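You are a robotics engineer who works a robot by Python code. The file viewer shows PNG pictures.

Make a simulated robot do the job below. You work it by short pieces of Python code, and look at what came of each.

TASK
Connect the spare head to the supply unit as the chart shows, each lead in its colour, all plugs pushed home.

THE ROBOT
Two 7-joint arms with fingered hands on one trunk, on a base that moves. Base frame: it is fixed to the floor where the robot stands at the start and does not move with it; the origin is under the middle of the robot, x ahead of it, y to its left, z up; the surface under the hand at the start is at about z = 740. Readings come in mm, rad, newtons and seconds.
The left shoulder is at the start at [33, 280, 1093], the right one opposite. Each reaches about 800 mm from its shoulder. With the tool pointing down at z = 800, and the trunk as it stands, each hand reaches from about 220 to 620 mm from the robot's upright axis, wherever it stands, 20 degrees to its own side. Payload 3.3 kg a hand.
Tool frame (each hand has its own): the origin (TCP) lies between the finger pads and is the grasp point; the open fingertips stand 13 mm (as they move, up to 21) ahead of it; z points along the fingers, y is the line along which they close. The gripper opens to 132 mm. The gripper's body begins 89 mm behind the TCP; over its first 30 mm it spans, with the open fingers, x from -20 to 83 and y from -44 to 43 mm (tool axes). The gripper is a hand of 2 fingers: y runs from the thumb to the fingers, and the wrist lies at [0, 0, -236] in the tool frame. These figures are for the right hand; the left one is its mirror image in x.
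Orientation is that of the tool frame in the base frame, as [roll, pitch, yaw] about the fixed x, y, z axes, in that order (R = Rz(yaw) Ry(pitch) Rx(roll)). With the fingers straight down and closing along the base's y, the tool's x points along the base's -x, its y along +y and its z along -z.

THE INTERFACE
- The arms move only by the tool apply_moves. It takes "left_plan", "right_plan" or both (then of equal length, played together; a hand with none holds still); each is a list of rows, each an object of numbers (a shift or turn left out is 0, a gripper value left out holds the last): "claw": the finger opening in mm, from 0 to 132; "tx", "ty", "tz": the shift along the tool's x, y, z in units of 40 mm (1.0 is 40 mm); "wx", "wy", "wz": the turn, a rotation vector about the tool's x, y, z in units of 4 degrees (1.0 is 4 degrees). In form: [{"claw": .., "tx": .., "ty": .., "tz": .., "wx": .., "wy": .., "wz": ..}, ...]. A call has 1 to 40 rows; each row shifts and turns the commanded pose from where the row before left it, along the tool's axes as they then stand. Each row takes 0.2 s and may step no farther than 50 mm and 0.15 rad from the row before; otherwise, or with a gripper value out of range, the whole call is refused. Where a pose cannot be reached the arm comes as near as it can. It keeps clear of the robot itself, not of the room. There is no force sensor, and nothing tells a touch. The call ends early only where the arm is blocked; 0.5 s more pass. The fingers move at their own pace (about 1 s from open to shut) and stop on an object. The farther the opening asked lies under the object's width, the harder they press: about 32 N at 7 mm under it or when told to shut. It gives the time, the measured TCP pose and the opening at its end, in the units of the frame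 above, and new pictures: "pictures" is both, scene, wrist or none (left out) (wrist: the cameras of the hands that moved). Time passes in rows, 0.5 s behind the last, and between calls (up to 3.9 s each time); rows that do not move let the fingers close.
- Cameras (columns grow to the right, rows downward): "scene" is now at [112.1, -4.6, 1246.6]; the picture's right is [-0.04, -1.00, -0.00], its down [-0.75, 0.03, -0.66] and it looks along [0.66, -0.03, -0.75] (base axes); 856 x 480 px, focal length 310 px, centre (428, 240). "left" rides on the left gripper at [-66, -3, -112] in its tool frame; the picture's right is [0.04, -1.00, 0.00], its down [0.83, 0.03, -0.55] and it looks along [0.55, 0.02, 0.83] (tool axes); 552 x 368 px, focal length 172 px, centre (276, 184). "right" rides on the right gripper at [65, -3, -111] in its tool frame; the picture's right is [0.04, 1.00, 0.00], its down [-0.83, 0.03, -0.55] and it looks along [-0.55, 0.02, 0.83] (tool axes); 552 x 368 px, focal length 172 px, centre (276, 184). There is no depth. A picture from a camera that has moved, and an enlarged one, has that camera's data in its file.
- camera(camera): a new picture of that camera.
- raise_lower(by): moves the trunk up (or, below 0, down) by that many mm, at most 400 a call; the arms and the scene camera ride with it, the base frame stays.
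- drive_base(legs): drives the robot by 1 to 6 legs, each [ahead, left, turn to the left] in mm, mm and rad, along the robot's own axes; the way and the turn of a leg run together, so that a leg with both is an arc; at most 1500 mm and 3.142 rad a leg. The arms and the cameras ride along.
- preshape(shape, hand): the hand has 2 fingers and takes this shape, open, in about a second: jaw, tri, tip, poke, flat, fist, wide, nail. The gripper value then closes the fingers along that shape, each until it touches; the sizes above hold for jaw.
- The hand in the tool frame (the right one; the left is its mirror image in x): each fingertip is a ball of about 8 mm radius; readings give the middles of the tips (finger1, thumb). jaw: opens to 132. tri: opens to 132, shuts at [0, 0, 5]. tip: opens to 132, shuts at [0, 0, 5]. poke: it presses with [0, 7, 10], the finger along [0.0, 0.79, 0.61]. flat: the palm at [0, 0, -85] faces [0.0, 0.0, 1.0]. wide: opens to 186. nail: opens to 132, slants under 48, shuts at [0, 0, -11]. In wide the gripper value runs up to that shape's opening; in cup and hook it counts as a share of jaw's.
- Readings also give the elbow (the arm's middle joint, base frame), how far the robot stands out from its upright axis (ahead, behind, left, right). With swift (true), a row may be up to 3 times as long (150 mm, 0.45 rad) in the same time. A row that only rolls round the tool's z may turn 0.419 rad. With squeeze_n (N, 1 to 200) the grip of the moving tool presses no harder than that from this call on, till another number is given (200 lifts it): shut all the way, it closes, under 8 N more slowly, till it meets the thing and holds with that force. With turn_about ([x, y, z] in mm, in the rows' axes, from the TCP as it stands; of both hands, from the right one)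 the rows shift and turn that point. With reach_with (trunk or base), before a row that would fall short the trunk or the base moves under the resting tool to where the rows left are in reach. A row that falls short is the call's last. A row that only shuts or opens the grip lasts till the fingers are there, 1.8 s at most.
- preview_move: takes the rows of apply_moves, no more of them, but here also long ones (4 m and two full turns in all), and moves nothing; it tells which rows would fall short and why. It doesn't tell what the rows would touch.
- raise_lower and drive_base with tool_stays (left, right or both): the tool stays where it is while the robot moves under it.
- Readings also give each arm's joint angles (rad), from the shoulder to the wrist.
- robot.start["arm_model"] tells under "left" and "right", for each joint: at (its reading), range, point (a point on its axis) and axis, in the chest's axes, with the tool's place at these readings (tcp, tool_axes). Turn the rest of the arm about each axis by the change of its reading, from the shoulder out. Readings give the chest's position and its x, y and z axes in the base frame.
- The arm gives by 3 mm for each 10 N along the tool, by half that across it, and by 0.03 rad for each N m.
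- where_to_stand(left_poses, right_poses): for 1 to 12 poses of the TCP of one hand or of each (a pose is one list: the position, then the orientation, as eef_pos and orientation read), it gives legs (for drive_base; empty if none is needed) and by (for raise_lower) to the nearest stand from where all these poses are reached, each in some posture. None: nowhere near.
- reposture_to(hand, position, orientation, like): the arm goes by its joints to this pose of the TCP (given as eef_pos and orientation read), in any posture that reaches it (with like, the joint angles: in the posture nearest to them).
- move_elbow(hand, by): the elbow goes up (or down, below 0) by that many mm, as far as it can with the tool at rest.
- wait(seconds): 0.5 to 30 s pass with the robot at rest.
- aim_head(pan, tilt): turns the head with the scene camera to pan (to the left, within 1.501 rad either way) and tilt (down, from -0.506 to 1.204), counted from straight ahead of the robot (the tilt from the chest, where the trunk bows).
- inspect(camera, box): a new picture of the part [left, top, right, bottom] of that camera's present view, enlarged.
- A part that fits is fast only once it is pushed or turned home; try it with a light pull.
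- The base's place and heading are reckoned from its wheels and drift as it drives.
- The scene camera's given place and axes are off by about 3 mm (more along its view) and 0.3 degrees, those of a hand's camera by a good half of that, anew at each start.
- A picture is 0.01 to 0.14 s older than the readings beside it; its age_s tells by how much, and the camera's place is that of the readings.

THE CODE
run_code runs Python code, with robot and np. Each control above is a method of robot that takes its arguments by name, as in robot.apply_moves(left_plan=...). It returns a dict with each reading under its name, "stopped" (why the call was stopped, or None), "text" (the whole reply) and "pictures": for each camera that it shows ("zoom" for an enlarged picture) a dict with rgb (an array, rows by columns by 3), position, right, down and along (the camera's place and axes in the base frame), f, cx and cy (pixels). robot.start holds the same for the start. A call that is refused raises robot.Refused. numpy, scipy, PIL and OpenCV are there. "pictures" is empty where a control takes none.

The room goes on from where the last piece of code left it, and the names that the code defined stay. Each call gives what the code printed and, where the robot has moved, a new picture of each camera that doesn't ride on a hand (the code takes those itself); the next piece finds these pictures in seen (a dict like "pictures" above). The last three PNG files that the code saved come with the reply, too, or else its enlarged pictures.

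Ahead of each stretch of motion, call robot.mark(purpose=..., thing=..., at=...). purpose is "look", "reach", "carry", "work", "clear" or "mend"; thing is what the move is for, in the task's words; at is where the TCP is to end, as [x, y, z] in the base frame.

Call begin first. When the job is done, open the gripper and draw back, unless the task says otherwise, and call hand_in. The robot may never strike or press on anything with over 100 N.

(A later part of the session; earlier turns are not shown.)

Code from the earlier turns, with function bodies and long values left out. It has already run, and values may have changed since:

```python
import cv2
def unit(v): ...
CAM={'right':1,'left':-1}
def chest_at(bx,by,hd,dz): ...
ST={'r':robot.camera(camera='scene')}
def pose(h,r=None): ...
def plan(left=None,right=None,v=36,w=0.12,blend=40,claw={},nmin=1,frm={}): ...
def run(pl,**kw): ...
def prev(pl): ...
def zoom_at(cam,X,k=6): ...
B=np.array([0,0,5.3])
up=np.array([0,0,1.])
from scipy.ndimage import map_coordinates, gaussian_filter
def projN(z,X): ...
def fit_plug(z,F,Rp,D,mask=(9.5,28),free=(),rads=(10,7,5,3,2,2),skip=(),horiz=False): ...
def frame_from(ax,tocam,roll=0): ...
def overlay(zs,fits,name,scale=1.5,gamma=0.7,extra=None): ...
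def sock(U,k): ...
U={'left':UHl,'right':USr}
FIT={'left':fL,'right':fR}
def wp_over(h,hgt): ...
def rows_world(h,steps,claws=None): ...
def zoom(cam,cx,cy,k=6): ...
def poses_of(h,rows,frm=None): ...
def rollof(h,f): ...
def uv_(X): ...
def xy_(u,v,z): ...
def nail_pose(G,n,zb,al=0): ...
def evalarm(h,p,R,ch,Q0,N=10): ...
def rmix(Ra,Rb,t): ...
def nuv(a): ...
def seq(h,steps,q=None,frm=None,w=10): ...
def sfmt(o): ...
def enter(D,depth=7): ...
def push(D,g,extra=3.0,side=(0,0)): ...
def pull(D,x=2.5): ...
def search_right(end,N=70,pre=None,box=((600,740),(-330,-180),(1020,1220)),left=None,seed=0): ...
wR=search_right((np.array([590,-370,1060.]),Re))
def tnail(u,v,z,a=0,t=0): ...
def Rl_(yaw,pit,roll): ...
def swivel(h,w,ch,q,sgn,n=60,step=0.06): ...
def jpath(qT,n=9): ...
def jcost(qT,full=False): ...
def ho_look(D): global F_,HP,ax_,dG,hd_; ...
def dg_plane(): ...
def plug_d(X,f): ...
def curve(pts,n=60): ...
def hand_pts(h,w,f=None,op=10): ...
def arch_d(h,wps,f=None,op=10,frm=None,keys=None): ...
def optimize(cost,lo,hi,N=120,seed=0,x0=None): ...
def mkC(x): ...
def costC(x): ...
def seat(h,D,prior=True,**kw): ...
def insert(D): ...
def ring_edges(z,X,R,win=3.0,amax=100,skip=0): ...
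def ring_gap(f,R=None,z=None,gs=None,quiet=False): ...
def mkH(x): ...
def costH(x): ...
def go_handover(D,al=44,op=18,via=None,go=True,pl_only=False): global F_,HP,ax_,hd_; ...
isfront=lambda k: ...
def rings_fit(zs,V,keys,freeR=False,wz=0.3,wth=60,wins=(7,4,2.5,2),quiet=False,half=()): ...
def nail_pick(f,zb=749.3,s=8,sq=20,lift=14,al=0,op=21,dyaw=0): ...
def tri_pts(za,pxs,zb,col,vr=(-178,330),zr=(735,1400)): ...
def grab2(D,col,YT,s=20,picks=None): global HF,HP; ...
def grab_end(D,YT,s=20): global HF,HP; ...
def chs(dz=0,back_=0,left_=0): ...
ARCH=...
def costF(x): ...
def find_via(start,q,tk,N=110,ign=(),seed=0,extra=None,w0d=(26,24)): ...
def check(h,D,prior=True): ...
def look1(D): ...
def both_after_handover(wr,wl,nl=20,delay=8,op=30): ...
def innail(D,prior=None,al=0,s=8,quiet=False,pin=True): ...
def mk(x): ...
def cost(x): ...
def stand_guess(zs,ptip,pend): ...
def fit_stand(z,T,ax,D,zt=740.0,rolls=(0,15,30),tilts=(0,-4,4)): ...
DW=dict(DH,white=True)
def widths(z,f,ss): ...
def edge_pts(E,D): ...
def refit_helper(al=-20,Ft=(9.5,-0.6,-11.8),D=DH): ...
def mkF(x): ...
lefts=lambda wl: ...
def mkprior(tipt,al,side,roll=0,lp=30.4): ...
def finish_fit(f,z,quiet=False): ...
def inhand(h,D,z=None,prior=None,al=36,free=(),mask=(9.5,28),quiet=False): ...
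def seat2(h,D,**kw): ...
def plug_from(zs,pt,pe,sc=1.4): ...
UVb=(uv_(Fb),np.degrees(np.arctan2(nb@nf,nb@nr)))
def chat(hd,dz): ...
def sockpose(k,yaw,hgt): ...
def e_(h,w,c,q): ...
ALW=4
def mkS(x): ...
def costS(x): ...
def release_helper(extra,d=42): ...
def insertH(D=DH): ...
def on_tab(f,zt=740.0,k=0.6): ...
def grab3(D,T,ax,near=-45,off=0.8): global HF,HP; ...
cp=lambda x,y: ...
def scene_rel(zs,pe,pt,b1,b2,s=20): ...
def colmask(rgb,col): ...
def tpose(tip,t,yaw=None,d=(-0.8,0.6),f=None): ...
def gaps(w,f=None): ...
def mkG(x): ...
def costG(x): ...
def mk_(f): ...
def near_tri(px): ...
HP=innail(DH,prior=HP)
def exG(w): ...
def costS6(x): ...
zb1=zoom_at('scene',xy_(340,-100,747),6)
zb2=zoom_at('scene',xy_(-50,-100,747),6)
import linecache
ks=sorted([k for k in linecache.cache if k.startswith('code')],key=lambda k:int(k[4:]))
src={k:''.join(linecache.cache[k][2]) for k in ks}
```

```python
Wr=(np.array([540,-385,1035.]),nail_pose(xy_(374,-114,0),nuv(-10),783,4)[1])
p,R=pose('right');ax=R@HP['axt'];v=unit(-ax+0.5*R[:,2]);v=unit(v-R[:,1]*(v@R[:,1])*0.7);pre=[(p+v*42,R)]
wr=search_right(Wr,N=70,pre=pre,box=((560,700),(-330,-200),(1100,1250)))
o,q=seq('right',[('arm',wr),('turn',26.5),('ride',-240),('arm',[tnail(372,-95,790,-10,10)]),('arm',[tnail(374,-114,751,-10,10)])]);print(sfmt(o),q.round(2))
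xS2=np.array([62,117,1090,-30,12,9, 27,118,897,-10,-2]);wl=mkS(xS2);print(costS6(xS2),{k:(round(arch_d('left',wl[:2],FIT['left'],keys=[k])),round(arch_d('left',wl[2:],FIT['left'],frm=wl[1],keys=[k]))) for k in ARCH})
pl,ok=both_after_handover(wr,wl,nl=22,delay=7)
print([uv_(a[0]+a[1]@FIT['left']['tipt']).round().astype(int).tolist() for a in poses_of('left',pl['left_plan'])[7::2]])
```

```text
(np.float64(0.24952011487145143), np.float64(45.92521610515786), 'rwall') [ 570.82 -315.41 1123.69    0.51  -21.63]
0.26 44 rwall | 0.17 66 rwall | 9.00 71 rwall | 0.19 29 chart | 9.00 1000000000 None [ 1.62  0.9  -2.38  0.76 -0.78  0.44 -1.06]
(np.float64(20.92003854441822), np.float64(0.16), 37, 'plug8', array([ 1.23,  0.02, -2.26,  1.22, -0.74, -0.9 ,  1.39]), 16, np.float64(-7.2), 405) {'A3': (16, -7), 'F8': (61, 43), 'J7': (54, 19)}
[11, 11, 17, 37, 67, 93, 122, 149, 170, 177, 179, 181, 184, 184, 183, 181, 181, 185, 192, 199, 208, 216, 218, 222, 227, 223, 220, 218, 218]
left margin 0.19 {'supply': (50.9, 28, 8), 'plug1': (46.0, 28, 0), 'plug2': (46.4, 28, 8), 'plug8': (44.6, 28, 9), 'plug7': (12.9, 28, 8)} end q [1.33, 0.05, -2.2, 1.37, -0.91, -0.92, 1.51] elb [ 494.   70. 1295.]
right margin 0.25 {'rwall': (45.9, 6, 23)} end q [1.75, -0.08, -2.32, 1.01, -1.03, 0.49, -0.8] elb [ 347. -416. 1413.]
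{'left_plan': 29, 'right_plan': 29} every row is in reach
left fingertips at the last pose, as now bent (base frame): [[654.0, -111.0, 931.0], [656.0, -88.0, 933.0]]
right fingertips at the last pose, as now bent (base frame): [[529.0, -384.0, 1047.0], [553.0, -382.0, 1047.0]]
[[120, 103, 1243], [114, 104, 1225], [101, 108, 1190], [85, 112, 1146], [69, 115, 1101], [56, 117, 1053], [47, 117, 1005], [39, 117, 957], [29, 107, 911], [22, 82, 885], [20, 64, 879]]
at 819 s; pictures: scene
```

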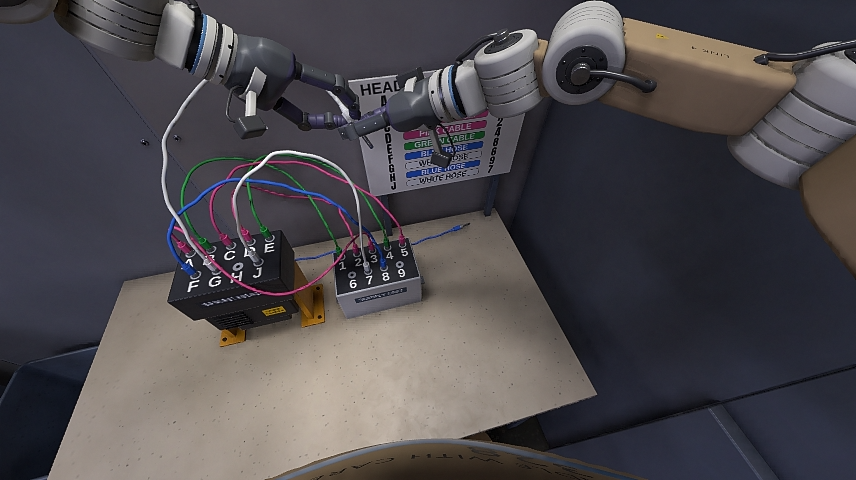

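```python
w4=wp_over('left',8);xS2=np.array([66,117,1090,-32,13,9, 34,116,886,-11,-4]);wl=mkS(xS2);print(costS6(xS2))
pl,ok=both_after_handover(wr,wl,nl=22,delay=7)
print([uv_(a[0]+a[1]@FIT['left']['tipt']).round().astype(int).tolist() for a in poses_of('left',pl['left_plan'])[19:]])
r2=prev(plan(left=wl+[wp_over('left',-36)],v=36))
if ok and 'short' not in r2['text']:
    robot.mark(purpose='carry',thing='white hose plug to supply socket 6',at=w4[0].tolist());run(pl);d=look1(DW)
```

```text
(np.float64(37.67765221399713), np.float64(0.23), 37, 'plug8', array([ 1.24,  0.  , -2.29,  1.21, -0.75, -0.88,  1.43]), 19, np.float64(-3.7), 414)
[11, 11, 17, 37, 67, 93, 122, 149, 169, 176, 178, 180, 183, 183, 182, 181, 181, 184, 192, 198, 207, 212, 215, 220, 226, 225, 221, 219, 218]
left margin 0.25 {'supply': (49.9, 28, 8), 'plug1': (45.8, 28, 0), 'plug2': (46.2, 28, 8), 'plug8': (44.2, 28, 9), 'plug7': (12.2, 27, 8)} end q [1.31, 0.07, -2.17, 1.37, -0.91, -0.94, 1.47] elb [ 494.   74. 1291.]
right margin 0.25 {'rwall': (45.9, 6, 23)} end q [1.75, -0.08, -2.32, 1.01, -1.03, 0.49, -0.8] elb [ 347. -416. 1413.]
{'left_plan': 29, 'right_plan': 29} every row is in reach
left fingertips at the last pose, as now bent (base frame): [[654.0, -111.0, 930.0], [656.0, -88.0, 932.0]]
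right fingertips at the last pose, as now bent (base frame): [[529.0, -384.0, 1047.0], [553.0, -382.0, 1047.0]]
[[53, 116, 999], [49, 116, 975], [45, 116, 951], [41, 114, 927], [35, 106, 904], [29, 96, 886], [25, 82, 881], [22, 71, 879], [20, 64, 878], [19, 62, 878]]
{'left_plan': 15} every row is in reach
left fingertips at the last pose, as now bent (base frame): [[654.0, -111.0, 886.0], [656.0, -89.0, 888.0]]
left [650.9, -100.4, 933.3] [-3.074, -0.789, -0.187] w 9.0 q [1.31, 0.09, -2.14, 1.39, -0.92, -0.96, 1.46] elb [492.7, 79.1, 1289.6]
right [539.2, -385.1, 1033.7] [3.137, -0.066, -1.495] w 29.8 q [1.73, -0.08, -2.27, 0.99, -1.08, 0.46, -0.83] elb [343.4, -419.5, 1412.3]
t 826.4 base [122.8, -98.9, -0.312] chest [128.7, -101.4, 1381.0] stopped None
["left joints allow a turn about the tool's z of: [4.887, -4.538]", "right joints allow a turn about the tool's z of: [4.189, -2.443]"]
tip_t [-36.51  -0.1   42.23] alpha 45.5 side 2.6 s 21.5 off -0.1 roll 2 inl 0.28 rms 0.37
holes [9, 6] o [717.58 -86.09 869.7 ] th -5.82 rms 0.199
   by holes [0.64 1.77 8.02]
rings [(1, 61), (2, 61), (3, 34), (6, 56), (7, 61), (8, 61), (1, 61), (2, 61), (6, 57), (7, 61)] o [718.58 -86.86 868.47] th -5.85 Rfront 10.29 med 0.25
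   by rings [-0.35  2.52  9.24]
left tip minus hole [0.29 2.44 8.78] tilt deg [-0.76 -0.02]
at 826 s; pictures: scene, a.png
```

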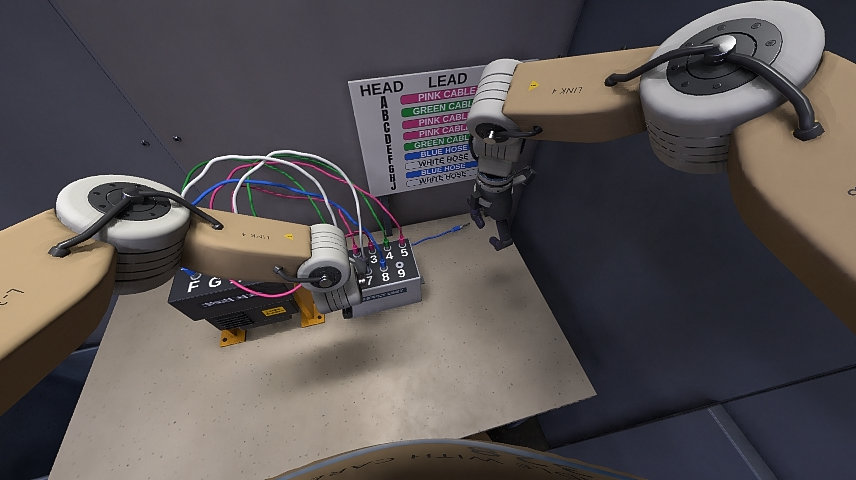

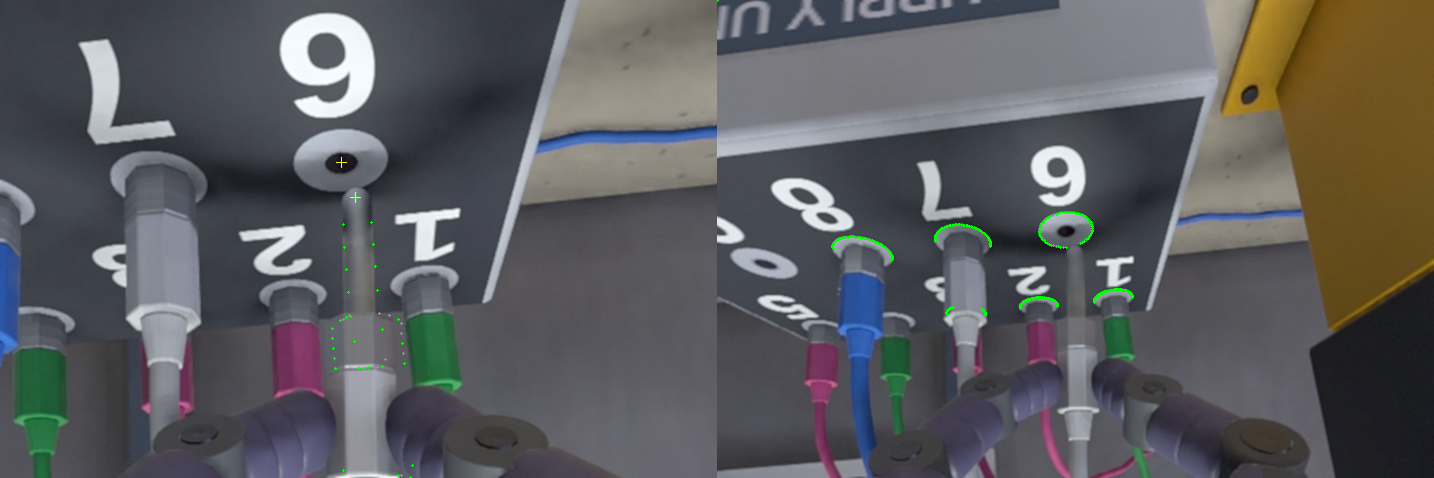

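```python
def multi_fit(D,als=(40,43,46),ss=(19.5,21.5),offs=(0,-2),sides=(0,),rolls=(0,),rads=(5,3,2,1.5),n=8):
    p,R=pose('left');zf=zoom('left',276,156,3.4);res=[]
    for al in als:
      for s in ss:
        for off in offs:
          for sd in sides:
            for ro in rolls:
                a=np.radians(al);nn=R@unit([np.cos(a)*CAM['left'],np.sin(np.radians(sd)),np.sin(a)]);c=R@np.array([np.sin(a)*CAM['left'],0,-np.cos(a)])
                res.append(finish_fit(fit_plug(zf,p+R@B-off*c+s*nn,frame_from(-nn,c,ro),D,rads=rads),zf,True))
    res.sort(key=lambda g:-(g['inl']-0.3*g['rms']))
    for g in res[:n]: print(g['tipt'],'al %.1f side %.1f s %.1f off %.1f roll %.0f inl %.2f rms %.2f'%(g['al'],g['side'],g['s'],g['off'],rollof('left',g),g['inl'],g['rms']),'tip ok',g['ok'][-5:].sum(),'end ok',g['ok'][-10:-5].sum())
    return res
res=multi_fit(DW);overlay([res[0]['z']]*2,[res[0],None],'a.png',scale=1.6,gamma=0.7)
```

```text
[-38.5   -0.6   40.61] al 44.7 side -0.6 s 21.8 off -2.0 roll -1 inl 0.62 rms 0.38 tip ok 5 end ok 5
[-37.56  -0.47  40.49] al 43.4 side -0.5 s 21.1 off -0.2 roll -0 inl 0.61 rms 0.36 tip ok 0 end ok 1
[-38.51  -0.6   40.57] al 44.8 side -0.6 s 21.8 off -2.1 roll -1 inl 0.61 rms 0.37 tip ok 5 end ok 5
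[-38.73  -0.56  39.52] al 41.4 side -0.6 s 21.3 off 0.1 roll -1 inl 0.60 rms 0.37 tip ok 5 end ok 1
[-35.62  -0.36  41.97] al 47.7 side -0.4 s 20.7 off -1.6 roll 0 inl 0.60 rms 0.38 tip ok 5 end ok 2
[-38.45  -0.46  41.37] al 41.5 side -0.7 s 22.3 off 1.6 roll 1 inl 0.56 rms 0.28 tip ok 5 end ok 5
[-35.58  -0.32  42.21] al 47.4 side -0.3 s 20.9 off -1.2 roll 0 inl 0.58 rms 0.35 tip ok 5 end ok 2
[-38.44  -0.49  41.33] al 41.5 side -0.7 s 22.3 off 1.5 roll 1 inl 0.55 rms 0.26 tip ok 5 end ok 5
at 826 s; pictures: a.png
```

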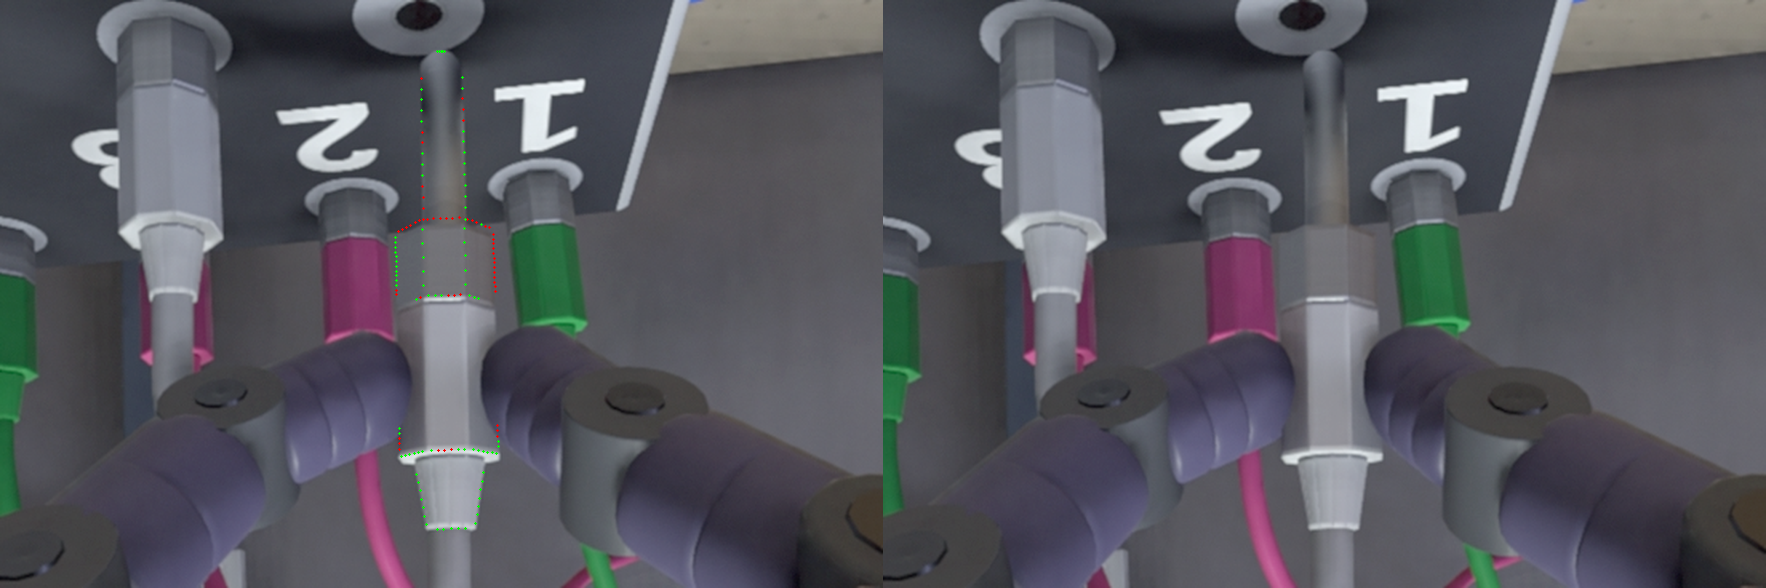

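```python
def mean_fit(a,b):
    Rm=rmix(a['R'],b['R'],0.5);F=(a['F']+b['F'])/2;return finish_fit(dict(a,F=F,R=Rm,ax=Rm[:,2],tip=F-Rm[:,2]*a['D']['lp']),a['z'])
FIT['left']=mean_fit(res[0],res[5]);X6=sock(U['left'],6);print(FIT['left']['tip']-X6,np.degrees(FIT['left']['ax'][:2]))
g,d=enter(DW,22);overlay([FIT['left']['zr']],[None],'a.png',scale=1.5);print('preload',pose('left')[0][2]-ST['zc'])
```

```text
tip_t [-38.48  -0.53  41.  ] alpha 43.1 side -0.6 s 22.1 off -0.2 roll 0 inl 0.62 rms 0.38
[-1.88  3.21  8.26] [ 1.16 -3.55]
left [652.1, -99.9, 905.7] [3.13, -0.82, -0.129] w 8.9 q [1.25, 0.1, -2.22, 1.35, -0.69, -0.98, 1.38] elb [487.4, 82.9, 1271.9]
right [539.7, -383.4, 1034.4] [3.137, -0.066, -1.495] w 29.8 q [1.74, -0.08, -2.27, 0.99, -1.09, 0.46, -0.83] elb [340.7, -420.7, 1411.8]
t 828.4 base [122.7, -98.9, -0.312] chest [126.6, -99.3, 1379.0] stopped None
["left joints allow a turn about the tool's z of: [4.712, -4.538]"]
  ring: gap 12.54 R 10.27 side -0.07 n 61 rms 0.23
  gap 12.54 s 21.0 inl 0.82 tilt [-3.44  0.13] ring minus model [ 1.29  0.42 -0.46] tcp [652.1 -99.9 905.7]
  near edge 12.12
preload 2.6536972123067244
at 828 s; pictures: scene, a.png
```

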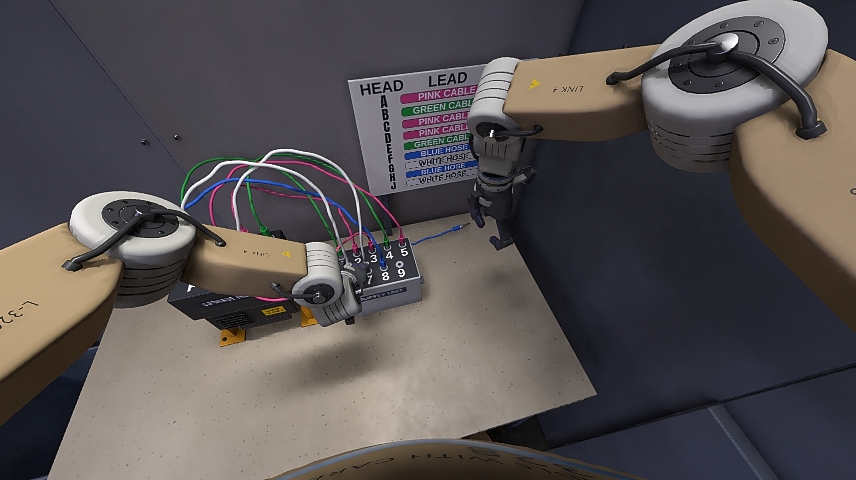

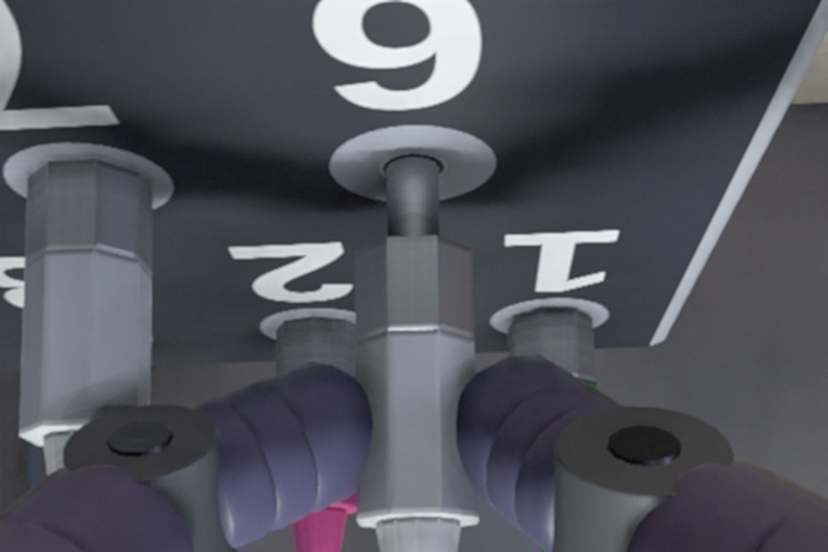

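```python
ims=[];g,d=push(DW,11.9,extra=3.2);ims.append(FIT['left']['zr']);g1=g;ok=False
if g<0.6:
    g,d=pull(DW,4.2);ims.append(FIT['left']['zr']);ok=g<0.55 and g-g1<0.4
overlay(ims,[None]*len(ims),'a.png',scale=1.4);print('HOME' if ok else 'NOT YET')
```

```text
left [652.9, -99.8, 893.5] [3.128, -0.825, -0.125] w 9.6 q [1.2, 0.1, -2.21, 1.29, -0.6, -0.99, 1.28] elb [483.4, 89.3, 1257.4]
right [539.2, -383.2, 1034.5] [3.137, -0.066, -1.495] w 29.8 q [1.73, -0.08, -2.27, 0.98, -1.08, 0.47, -0.83] elb [343.8, -416.6, 1407.7]
t 829.8 base [122.7, -98.9, -0.312] chest [124.7, -99.4, 1380.8] stopped None
["left joints allow a turn about the tool's z of: [4.712, -4.363]"]
  ring: gap 1.01 R 10.23 side -0.11 n 61 rms 0.27
  gap 1.01 s 20.0 inl 0.70 tilt [-6.56  0.66] ring minus model [ 1.7   0.65 -0.13] tcp [652.9 -99.8 893.5]
  near edge 0.21
  preload 5.6
left [651.8, -100.6, 896.9] [3.129, -0.812, -0.128] w 9.4 q [1.21, 0.12, -2.19, 1.32, -0.63, -1.0, 1.28] elb [484.9, 93.3, 1261.4]
right [540.4, -384.6, 1033.8] [3.137, -0.066, -1.495] w 29.8 q [1.74, -0.07, -2.26, 1.0, -1.09, 0.46, -0.83] elb [342.9, -420.5, 1412.0]
t 831.0 base [122.8, -98.9, -0.312] chest [127.7, -100.9, 1380.7] stopped None
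["left joints allow a turn about the tool's z of: [4.712, -4.538]"]
  ring: gap 0.39 R 10.11 side 0.04 n 59 rms 0.24
  gap 0.39 s 21.5 inl 0.74 tilt [-1.27  0.03] ring minus model [-0.68 -0.27  2.44] tcp [ 651.8 -100.6  896.9]
  near edge 0.24
  pull 0.8
HOME
at 831 s; pictures: scene, a.png
```

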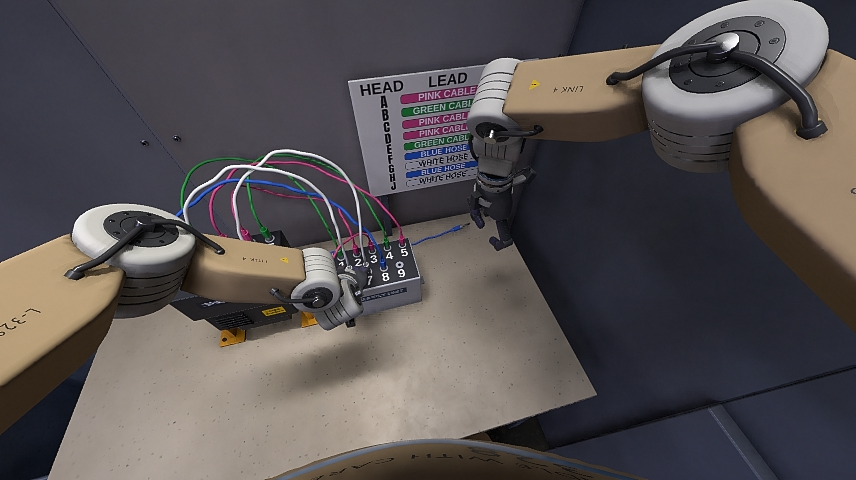

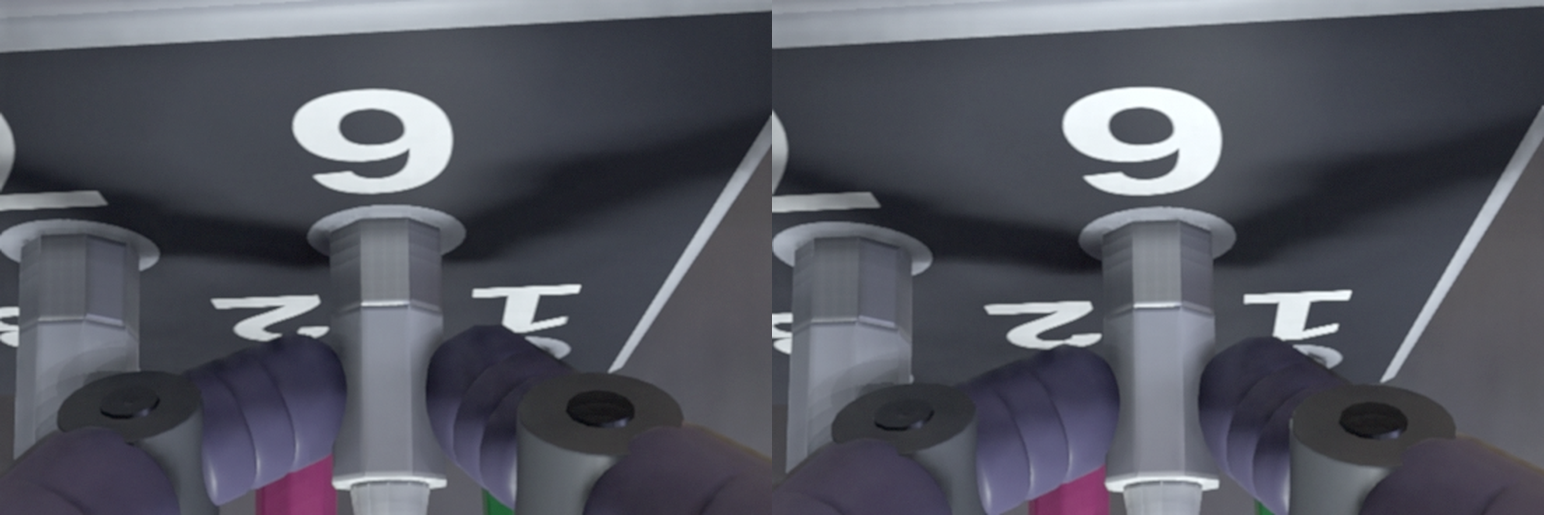

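```python
dz=2.2;ST['zc']+=dz;run({'left_plan':rows_world('left',[(0,0,dz)])+[{}]});g,d=seat2('left',DW);print('pull %.1f'%(ST['zc']-pose('left')[0][2]))
overlay([ims[-1],FIT['left']['zr']],[None,None],'a.png',scale=1.4)
```

```text
left [652.5, -99.6, 898.9] [3.128, -0.813, -0.126] w 9.5 q [1.22, 0.13, -2.18, 1.33, -0.63, -1.0, 1.28] elb [484.5, 94.0, 1263.7]
right [540.3, -384.7, 1033.9] [3.137, -0.066, -1.495] w 29.8 q [1.74, -0.07, -2.26, 1.0, -1.09, 0.46, -0.83] elb [342.9, -420.5, 1412.0]
t 831.4 base [122.7, -98.9, -0.312] chest [127.7, -101.1, 1380.7] stopped None
["left joints allow a turn about the tool's z of: [4.712, -4.538]"]
  ring: gap 2.48 R 10.11 side 0.14 n 61 rms 0.26
  gap 2.48 s 21.7 inl 0.70 tilt [-0.62  0.2 ] ring minus model [-0.3   0.5   2.13] tcp [652.5 -99.6 898.9]
  near edge 2.40
pull 1.0
at 831 s; pictures: scene, a.png
```

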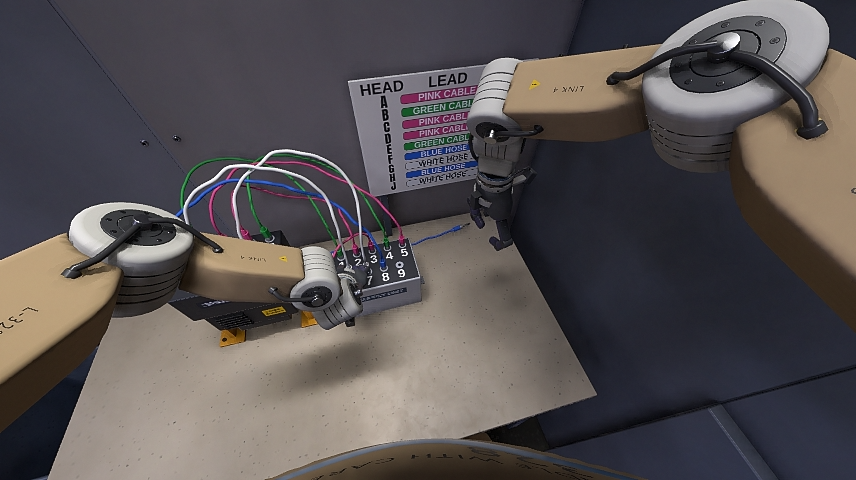

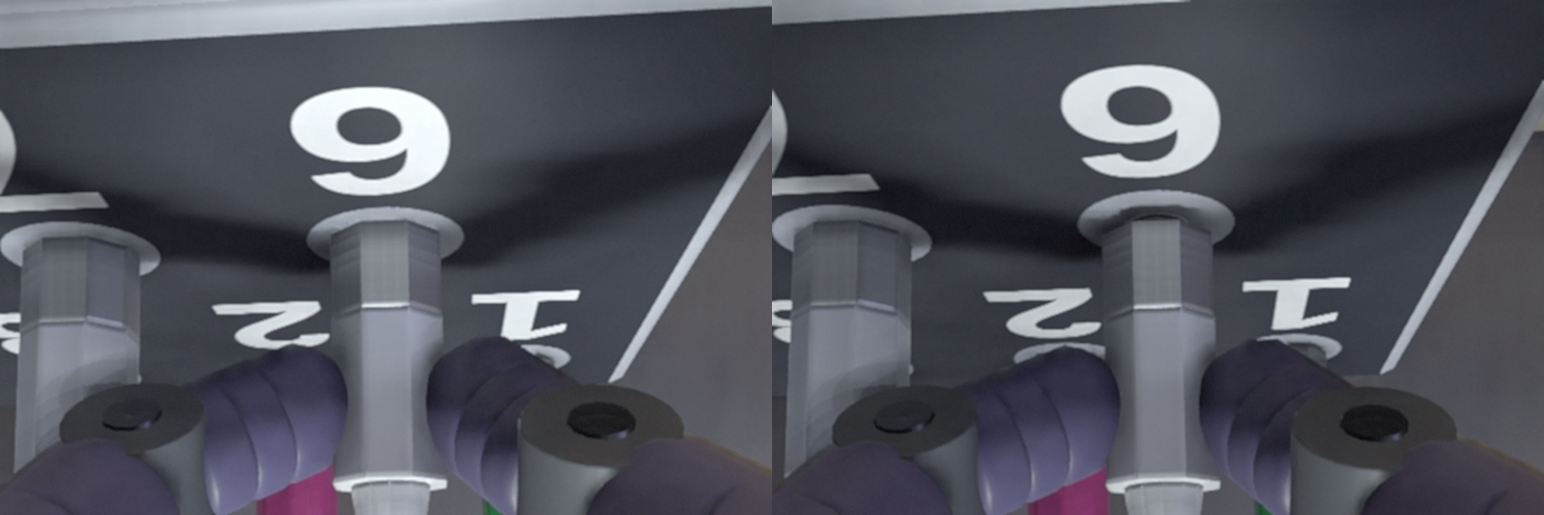

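```python
robot.mark(purpose='work',thing='lift the freed plug clear of socket 6 and press it home again',at=(pose('left')[0]+up*30).tolist())
ST['zc']+=30;run({'left_plan':rows_world('left',[(0,0,5),(0,0,7),(0,0,7),(0,0,7),(0,0,4)])});print('free residual (cmd-actual)',ST['zc']-pose('left')[0][2])
res=multi_fit(DW,als=(41,44,47),ss=(20.5,22),offs=(0,-2),n=6);FIT['left']=res[0];d=look1(DW)
```

```text
left [651.8, -98.7, 929.9] [3.128, -0.816, -0.127] w 9.5 q [1.25, 0.18, -2.08, 1.44, -0.77, -1.05, 1.32] elb [493.1, 104.0, 1274.0]
right [540.0, -384.7, 1033.8] [3.137, -0.066, -1.495] w 29.8 q [1.74, -0.08, -2.26, 1.0, -1.08, 0.46, -0.83] elb [343.9, -417.4, 1409.6]
t 833.6 base [122.8, -98.9, -0.312] chest [127.8, -101.1, 1380.8] stopped None
["left joints allow a turn about the tool's z of: [4.887, -4.538]"]
free residual (cmd-actual) 1.1368683772161603e-13
[-35.69  -0.41  42.32] al 48.7 side -0.5 s 21.0 off -2.4 roll 0 inl 0.73 rms 0.34 tip ok 5 end ok 3
[-35.69  -0.41  42.28] al 48.8 side -0.5 s 20.9 off -2.5 roll 0 inl 0.72 rms 0.33 tip ok 5 end ok 3
[-38.86  -0.61  40.73] al 40.9 side -1.0 s 22.2 off 1.3 roll 0 inl 0.68 rms 0.29 tip ok 5 end ok 3
[-38.86  -0.6   40.73] al 40.9 side -1.0 s 22.2 off 1.3 roll 0 inl 0.67 rms 0.27 tip ok 5 end ok 3
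[-39.75  -0.68  40.03] al 38.9 side -1.1 s 22.4 off 2.1 roll 1 inl 0.70 rms 0.38 tip ok 5 end ok 3
[-40.26  -0.7   37.66] al 39.7 side -0.8 s 21.3 off -0.8 roll -1 inl 0.69 rms 0.36 tip ok 5 end ok 0
tip_t [-35.69  -0.41  42.3 ] alpha 48.8 side -0.5 s 21.0 off -2.4 roll 0 inl 0.74 rms 0.35
holes [9, 6] o [720.13 -86.87 868.93] th -6.34 rms 0.144
   by holes [0.76 0.59 5.99]
rings [(1, 61), (2, 61), (3, 30), (6, 53), (7, 61), (8, 61), (1, 61), (2, 61), (3, 26), (6, 52), (7, 61)] o [719.03 -86.1  868.95] th -5.76 Rfront 10.29 med 0.25
   by rings [1.72 0.46 5.97]
left tip minus hole [2.37 0.35 5.52] tilt deg [-5.46  0.75]
at 834 s; pictures: scene, a.png
```

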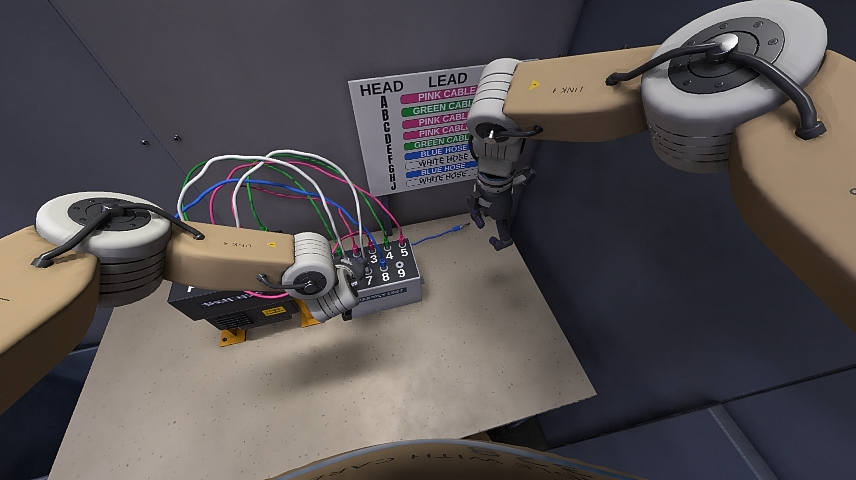

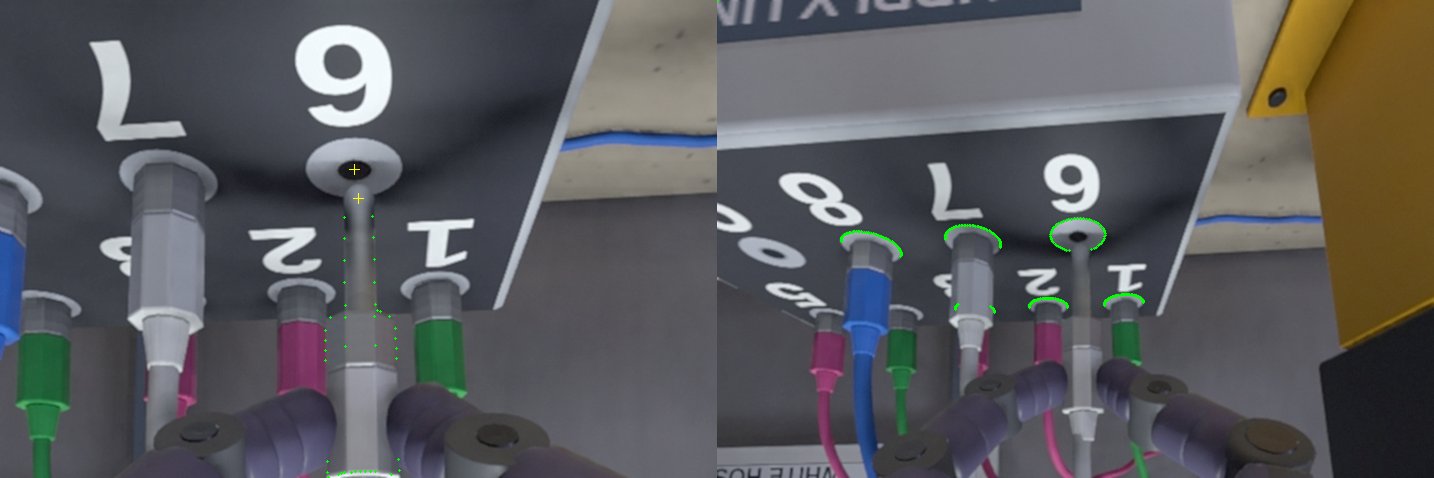

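```python
FIT['left']=res[2];X6=sock(U['left'],6);e=FIT['left']['tip']-X6;print(e)
c=np.clip(-e[:2],-1.2,1.2)*0.8
steps=[(c[0],c[1],-2.5),(0,0,-4),(0,0,-6),(0,0,-6),(0,0,-6),(0,0,-4),(0,0,-3.5),(0,0,-3.2),(0,0,-3.0),(0,0,-2.5),(0,0,-2.3)]
ST['zc']+=sum(s[2] for s in steps);print(ST['zc'])
run({'left_plan':rows_world('left',steps)+[{},{}]});g,d=seat2('left',DW);print('preload %.1f'%(pose('left')[0][2]-ST['zc']));zP=zoom_at('left',FIT['left']['F']+up*8,6)
overlay([zP],[None],'a.png',scale=1.8)
```

```text
[-0.89  0.99  4.28]
886.9000000000001
left [652.3, -99.1, 893.4] [3.126, -0.826, -0.124] w 9.8 q [1.2, 0.11, -2.21, 1.29, -0.6, -0.99, 1.27] elb [484.2, 90.5, 1261.2]
right [538.7, -384.3, 1035.4] [3.137, -0.066, -1.495] w 29.8 q [1.73, -0.08, -2.27, 0.98, -1.08, 0.47, -0.84] elb [344.4, -418.4, 1407.8]
t 836.4 base [122.7, -98.9, -0.312] chest [125.1, -99.5, 1379.0] stopped None
["left joints allow a turn about the tool's z of: [4.712, -4.363]"]
  ring: gap -1.12 R 10.17 side -0.06 n 60 rms 0.26
  gap -1.12 s 21.9 inl 0.62 tilt [ 4.49 -1.88] ring minus model [-0.21  0.81 -0.35] tcp [652.3 -99.1 893.4]
  near edge -0.55
preload 6.5
at 836 s; pictures: scene, a.png
```

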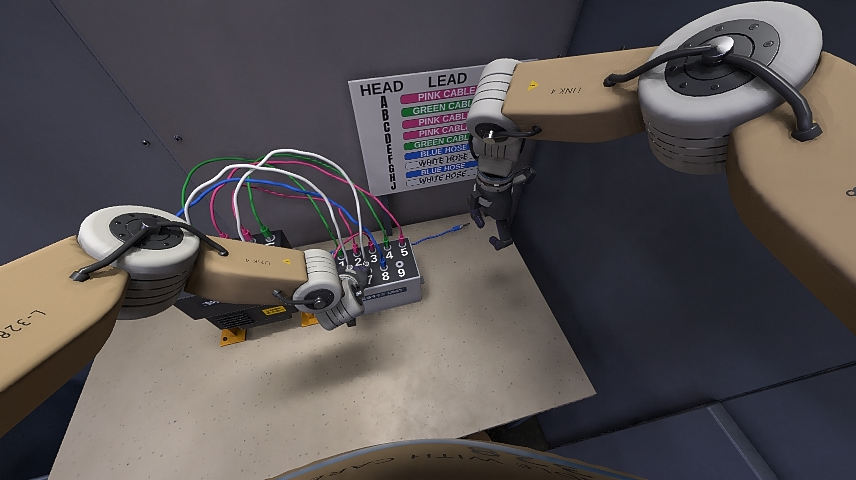

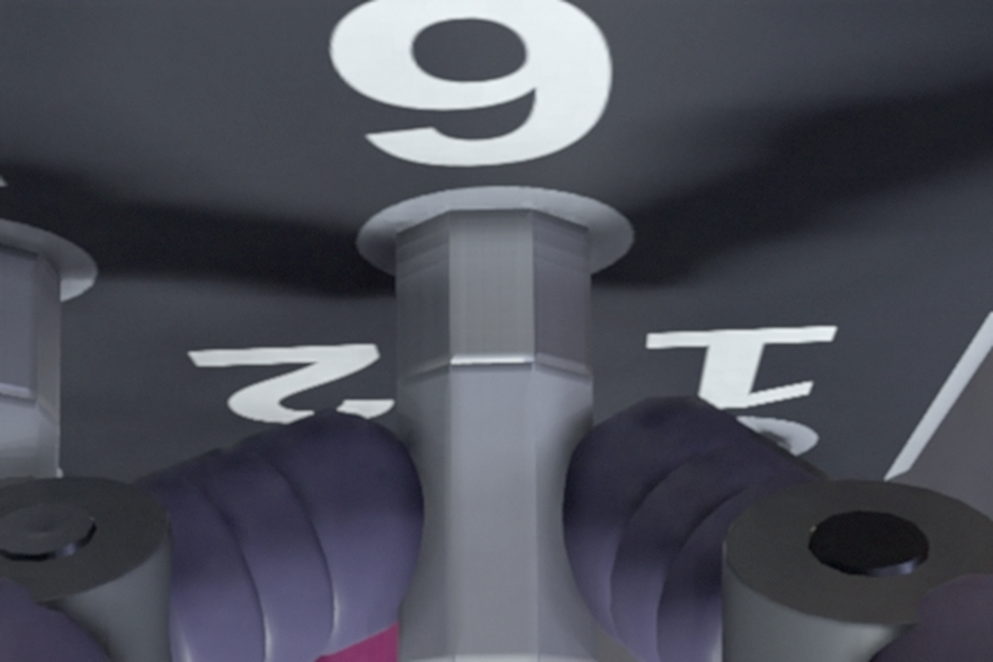

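```python
FIT['left']=finish_fit(dict(FIT['left']),FIT['left']['z'],True)
dz=898.6-ST['zc'];ST['zc']+=dz;run({'left_plan':rows_world('left',[(0,0,dz*0.45),(0,0,dz*0.35),(0,0,dz*0.2)])+[{}]})
zQ=zoom_at('left',sock(U['left'],6)+up*8,6);g,d=seat2('left',DW);print('pull %.1f'%(ST['zc']-pose('left')[0][2]))
overlay([zP,zQ],[None,None],'a.png',scale=1.6)
```

```text
left [653.2, -100.0, 895.8] [3.13, -0.814, -0.129] w 9.5 q [1.21, 0.12, -2.19, 1.32, -0.62, -1.0, 1.28] elb [487.0, 92.8, 1262.1]
right [540.4, -383.8, 1034.9] [3.135, -0.067, -1.494] w 29.8 q [1.74, -0.07, -2.26, 1.0, -1.09, 0.46, -0.83] elb [341.3, -417.3, 1409.1]
t 837.3 base [122.8, -98.9, -0.312] chest [128.7, -101.2, 1379.9] stopped None
["left joints allow a turn about the tool's z of: [4.712, -4.538]"]
  ring: gap 0.38 R 10.13 side -0.05 n 60 rms 0.26
  gap 0.38 s 21.4 inl 0.66 tilt [-1.34 -0.22] ring minus model [ 0.34 -0.19  1.  ] tcp [ 653.2 -100.   895.8]
  near edge 0.22
pull 2.8
at 837 s; pictures: scene, a.png
```

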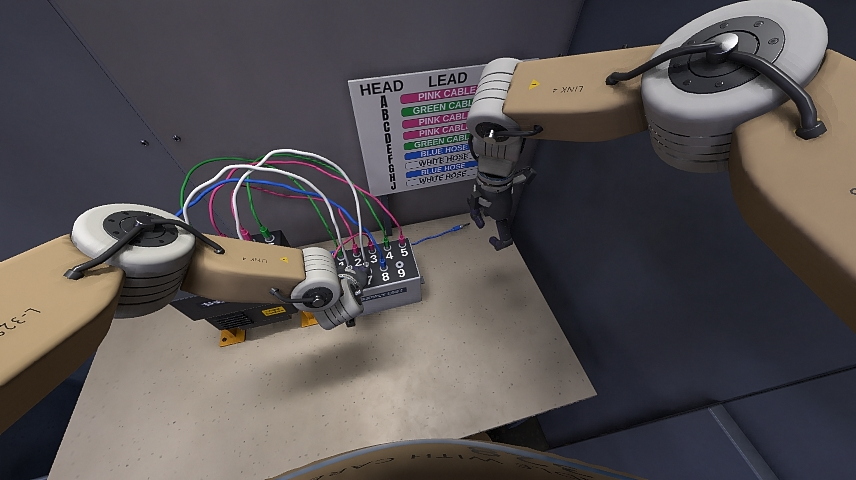

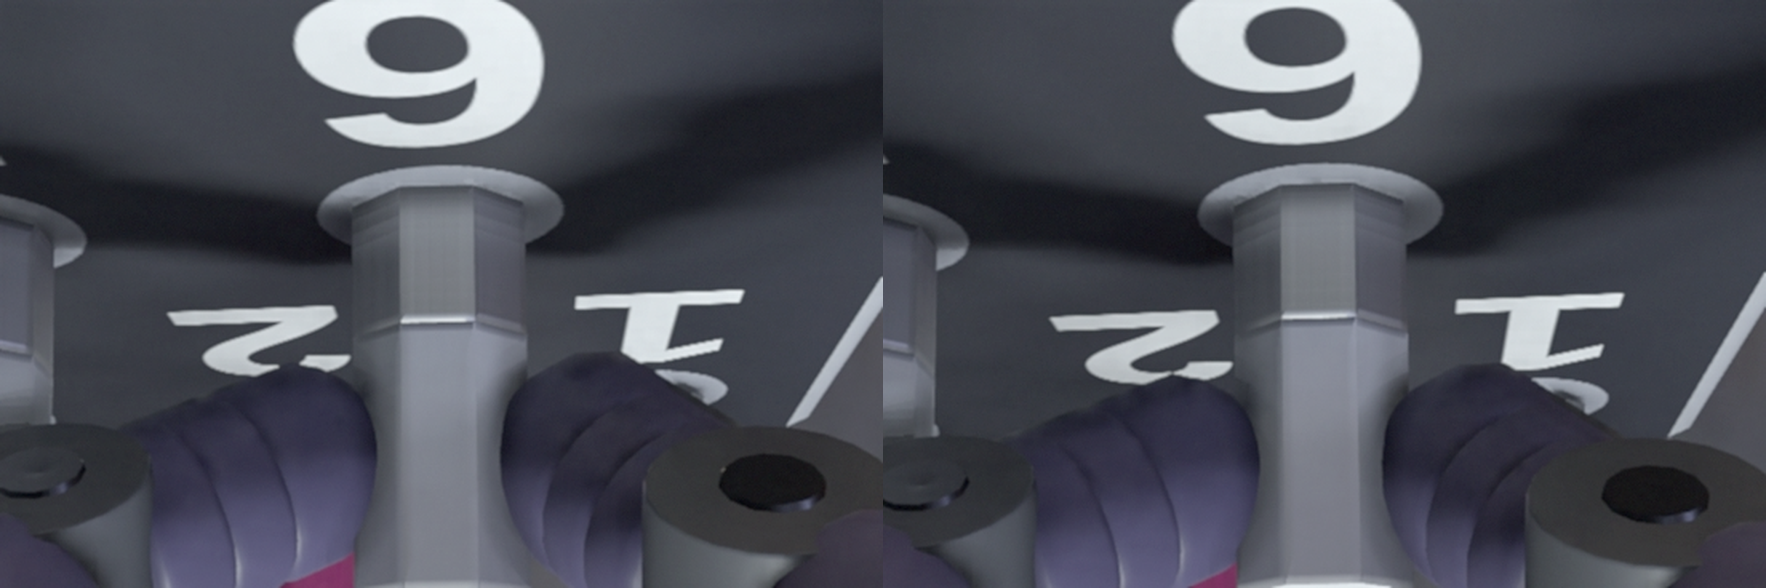

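```python
def edge_gap(z,X,W=6.95,Rr=10.29):
    """pixel profile through the near edge of the ring and the nut: gives the nut's height over the ring"""
    c=unit((z['position']-X)*[1,1,0]);t=np.cross(up,c);g=cv2.GaussianBlur(cv2.cvtColor(z['rgb'],cv2.COLOR_RGB2GRAY).astype(np.float32),(0,0),0.8)
    hs=np.arange(-5,7,0.05);prof=np.mean([map_coordinates(g,(projN(z,X+c*W+t*s+hs[:,None]*up)-0.5).T[::-1],order=1) for s in np.linspace(-1.8,1.8,9)],0);d=np.gradient(prof)
    i=d[:140].argmax();j=i+5+d[i+5:i+110].argmin();vd=unit(X+c*W-z['position']);k=(Rr-W)*abs(vd[2])/np.hypot(vd[0],vd[1]);return hs[j]-hs[i]-k,hs[i]+k
X6=sock(U['left'],6);print('pressed',edge_gap(zP,X6),'pulled',edge_gap(zQ,X6));zs_=[zQ]
for dz in (0.7,0.8):
    ST['zc']+=dz;run({'left_plan':rows_world('left',[(0,0,dz)])+[{}]});z_=zoom_at('left',X6+up*8,6);zs_.append(z_);eg=edge_gap(z_,X6);print(ST['zc'],pose('left')[0][2],eg)
    if eg[0]>edge_gap(zQ,X6)[0]+0.4:break
overlay(zs_,[None]*3,'a.png',scale=1.15)
```

```text
pressed (np.float64(0.24960482258717387), np.float64(-0.4496048225871909)) pulled (np.float64(0.42711074285431616), np.float64(-2.4771107428543266))
left [652.3, -100.1, 897.4] [3.129, -0.814, -0.127] w 9.5 q [1.21, 0.12, -2.19, 1.32, -0.63, -1.0, 1.28] elb [487.0, 92.8, 1262.1]
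right [540.4, -383.6, 1035.3] [3.137, -0.068, -1.495] w 29.8 q [1.74, -0.07, -2.26, 1.0, -1.09, 0.46, -0.83] elb [341.0, -418.5, 1410.8]
t 837.8 base [122.8, -98.9, -0.312] chest [128.8, -101.0, 1380.0] stopped None
["left joints allow a turn about the tool's z of: [4.712, -4.538]"]
899.3000000000001 897.4 (np.float64(0.2441582295714455), np.float64(1.955841770428529))
left [652.0, -100.4, 897.0] [3.127, -0.815, -0.126] w 9.5 q [1.21, 0.12, -2.18, 1.32, -0.63, -1.0, 1.28] elb [488.0, 91.7, 1262.7]
right [540.3, -383.7, 1035.2] [3.137, -0.068, -1.495] w 29.8 q [1.74, -0.07, -2.26, 1.0, -1.09, 0.46, -0.83] elb [341.0, -418.5, 1410.8]
t 838.3 base [122.7, -98.9, -0.312] chest [128.7, -101.1, 1380.0] stopped None
["left joints allow a turn about the tool's z of: [4.712, -4.538]"]
900.1 897.0 (np.float64(0.31199836479359777), np.float64(-0.11199836479361625))
at 838 s; pictures: scene, a.png
```

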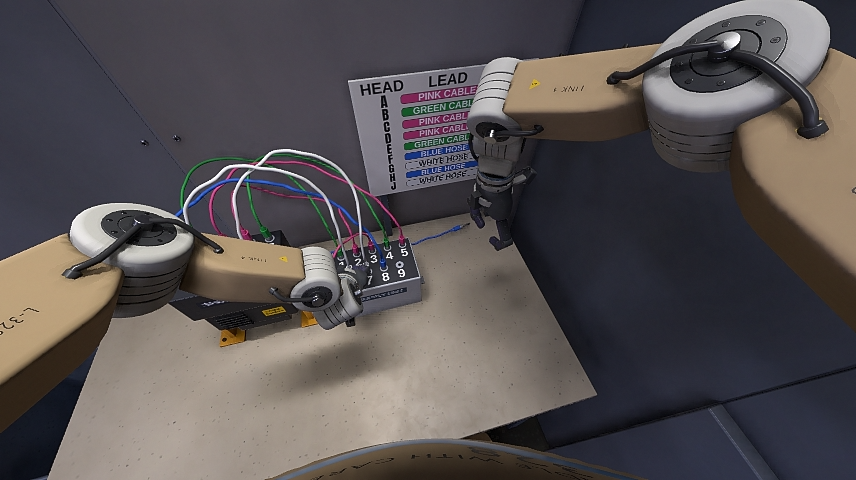

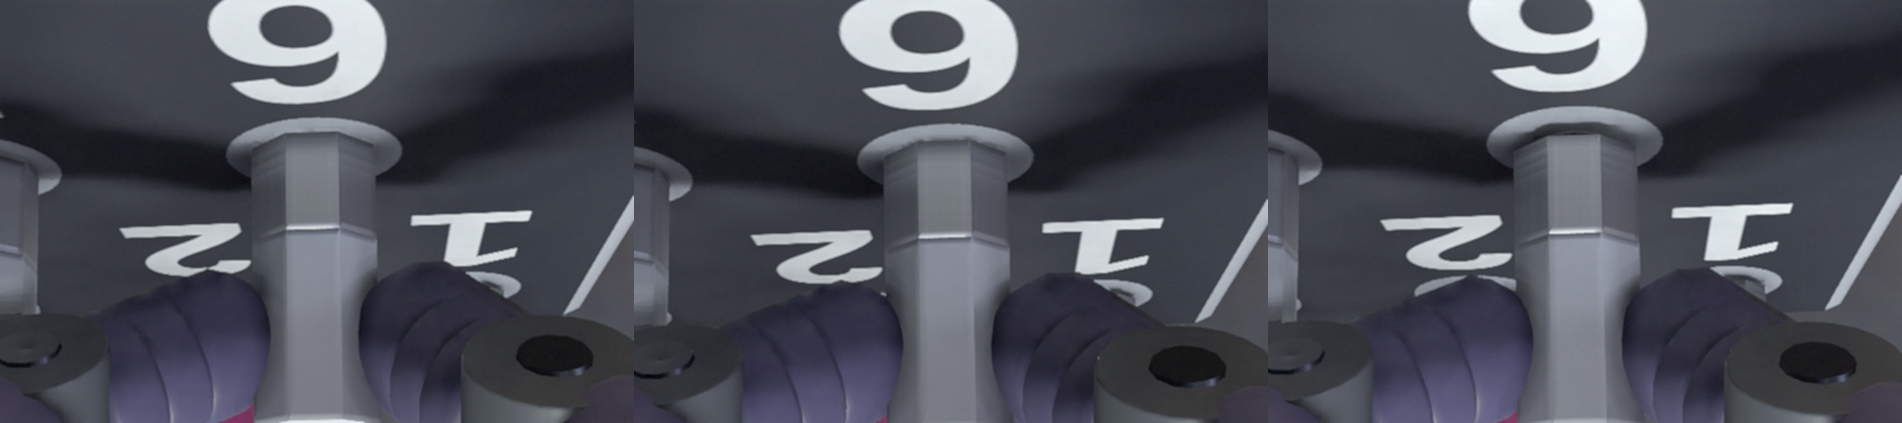

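```python
robot.mark(purpose='work',thing='lift the freed plug clear of socket 6 and press it home again',at=(pose('left')[0]+up*29).tolist())
ST['zc']+=29;run({'left_plan':rows_world('left',[(0,0,5),(0,0,7),(0,0,7),(0,0,6),(0,0,4)])})
res=multi_fit(DW,als=(39,41,43),ss=(21.5,22.3),offs=(1,0),n=4)
ff_=[r_ for r_ in res if r_['tipt'][0]<-37.5][0];X6=sock(U['left'],6);e=ff_['tip']-X6;print(e,ST['zc'])
zz=zoom_at('left',X6+up*12,5);overlay([zz],[None],'a.png',extra=[[X6,ff_['tip']]],scale=1.6)
```

```text
left [653.0, -100.0, 929.2] [3.126, -0.818, -0.125] w 9.5 q [1.25, 0.18, -2.08, 1.43, -0.76, -1.04, 1.31] elb [494.8, 103.0, 1276.7]
right [539.9, -383.6, 1035.0] [3.137, -0.068, -1.495] w 29.8 q [1.74, -0.08, -2.26, 1.0, -1.09, 0.46, -0.83] elb [342.2, -418.5, 1410.2]
t 839.7 base [122.8, -98.9, -0.312] chest [128.2, -100.9, 1380.2] stopped None
["left joints allow a turn about the tool's z of: [4.887, -4.538]"]
[-39.1   -0.69  40.51] al 40.6 side -1.0 s 22.2 off 1.3 roll 1 inl 0.69 rms 0.31 tip ok 5 end ok 5
[-39.1   -0.69  40.5 ] al 40.6 side -1.0 s 22.2 off 1.2 roll 1 inl 0.69 rms 0.31 tip ok 5 end ok 5
[-39.1   -0.69  40.5 ] al 40.6 side -1.0 s 22.2 off 1.2 roll 1 inl 0.69 rms 0.31 tip ok 5 end ok 5
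[-39.1   -0.69  40.51] al 40.6 side -1.0 s 22.2 off 1.3 roll 1 inl 0.69 rms 0.31 tip ok 5 end ok 5
[ 0.1  -0.28  3.57] 929.1
at 840 s; pictures: scene, a.png
```

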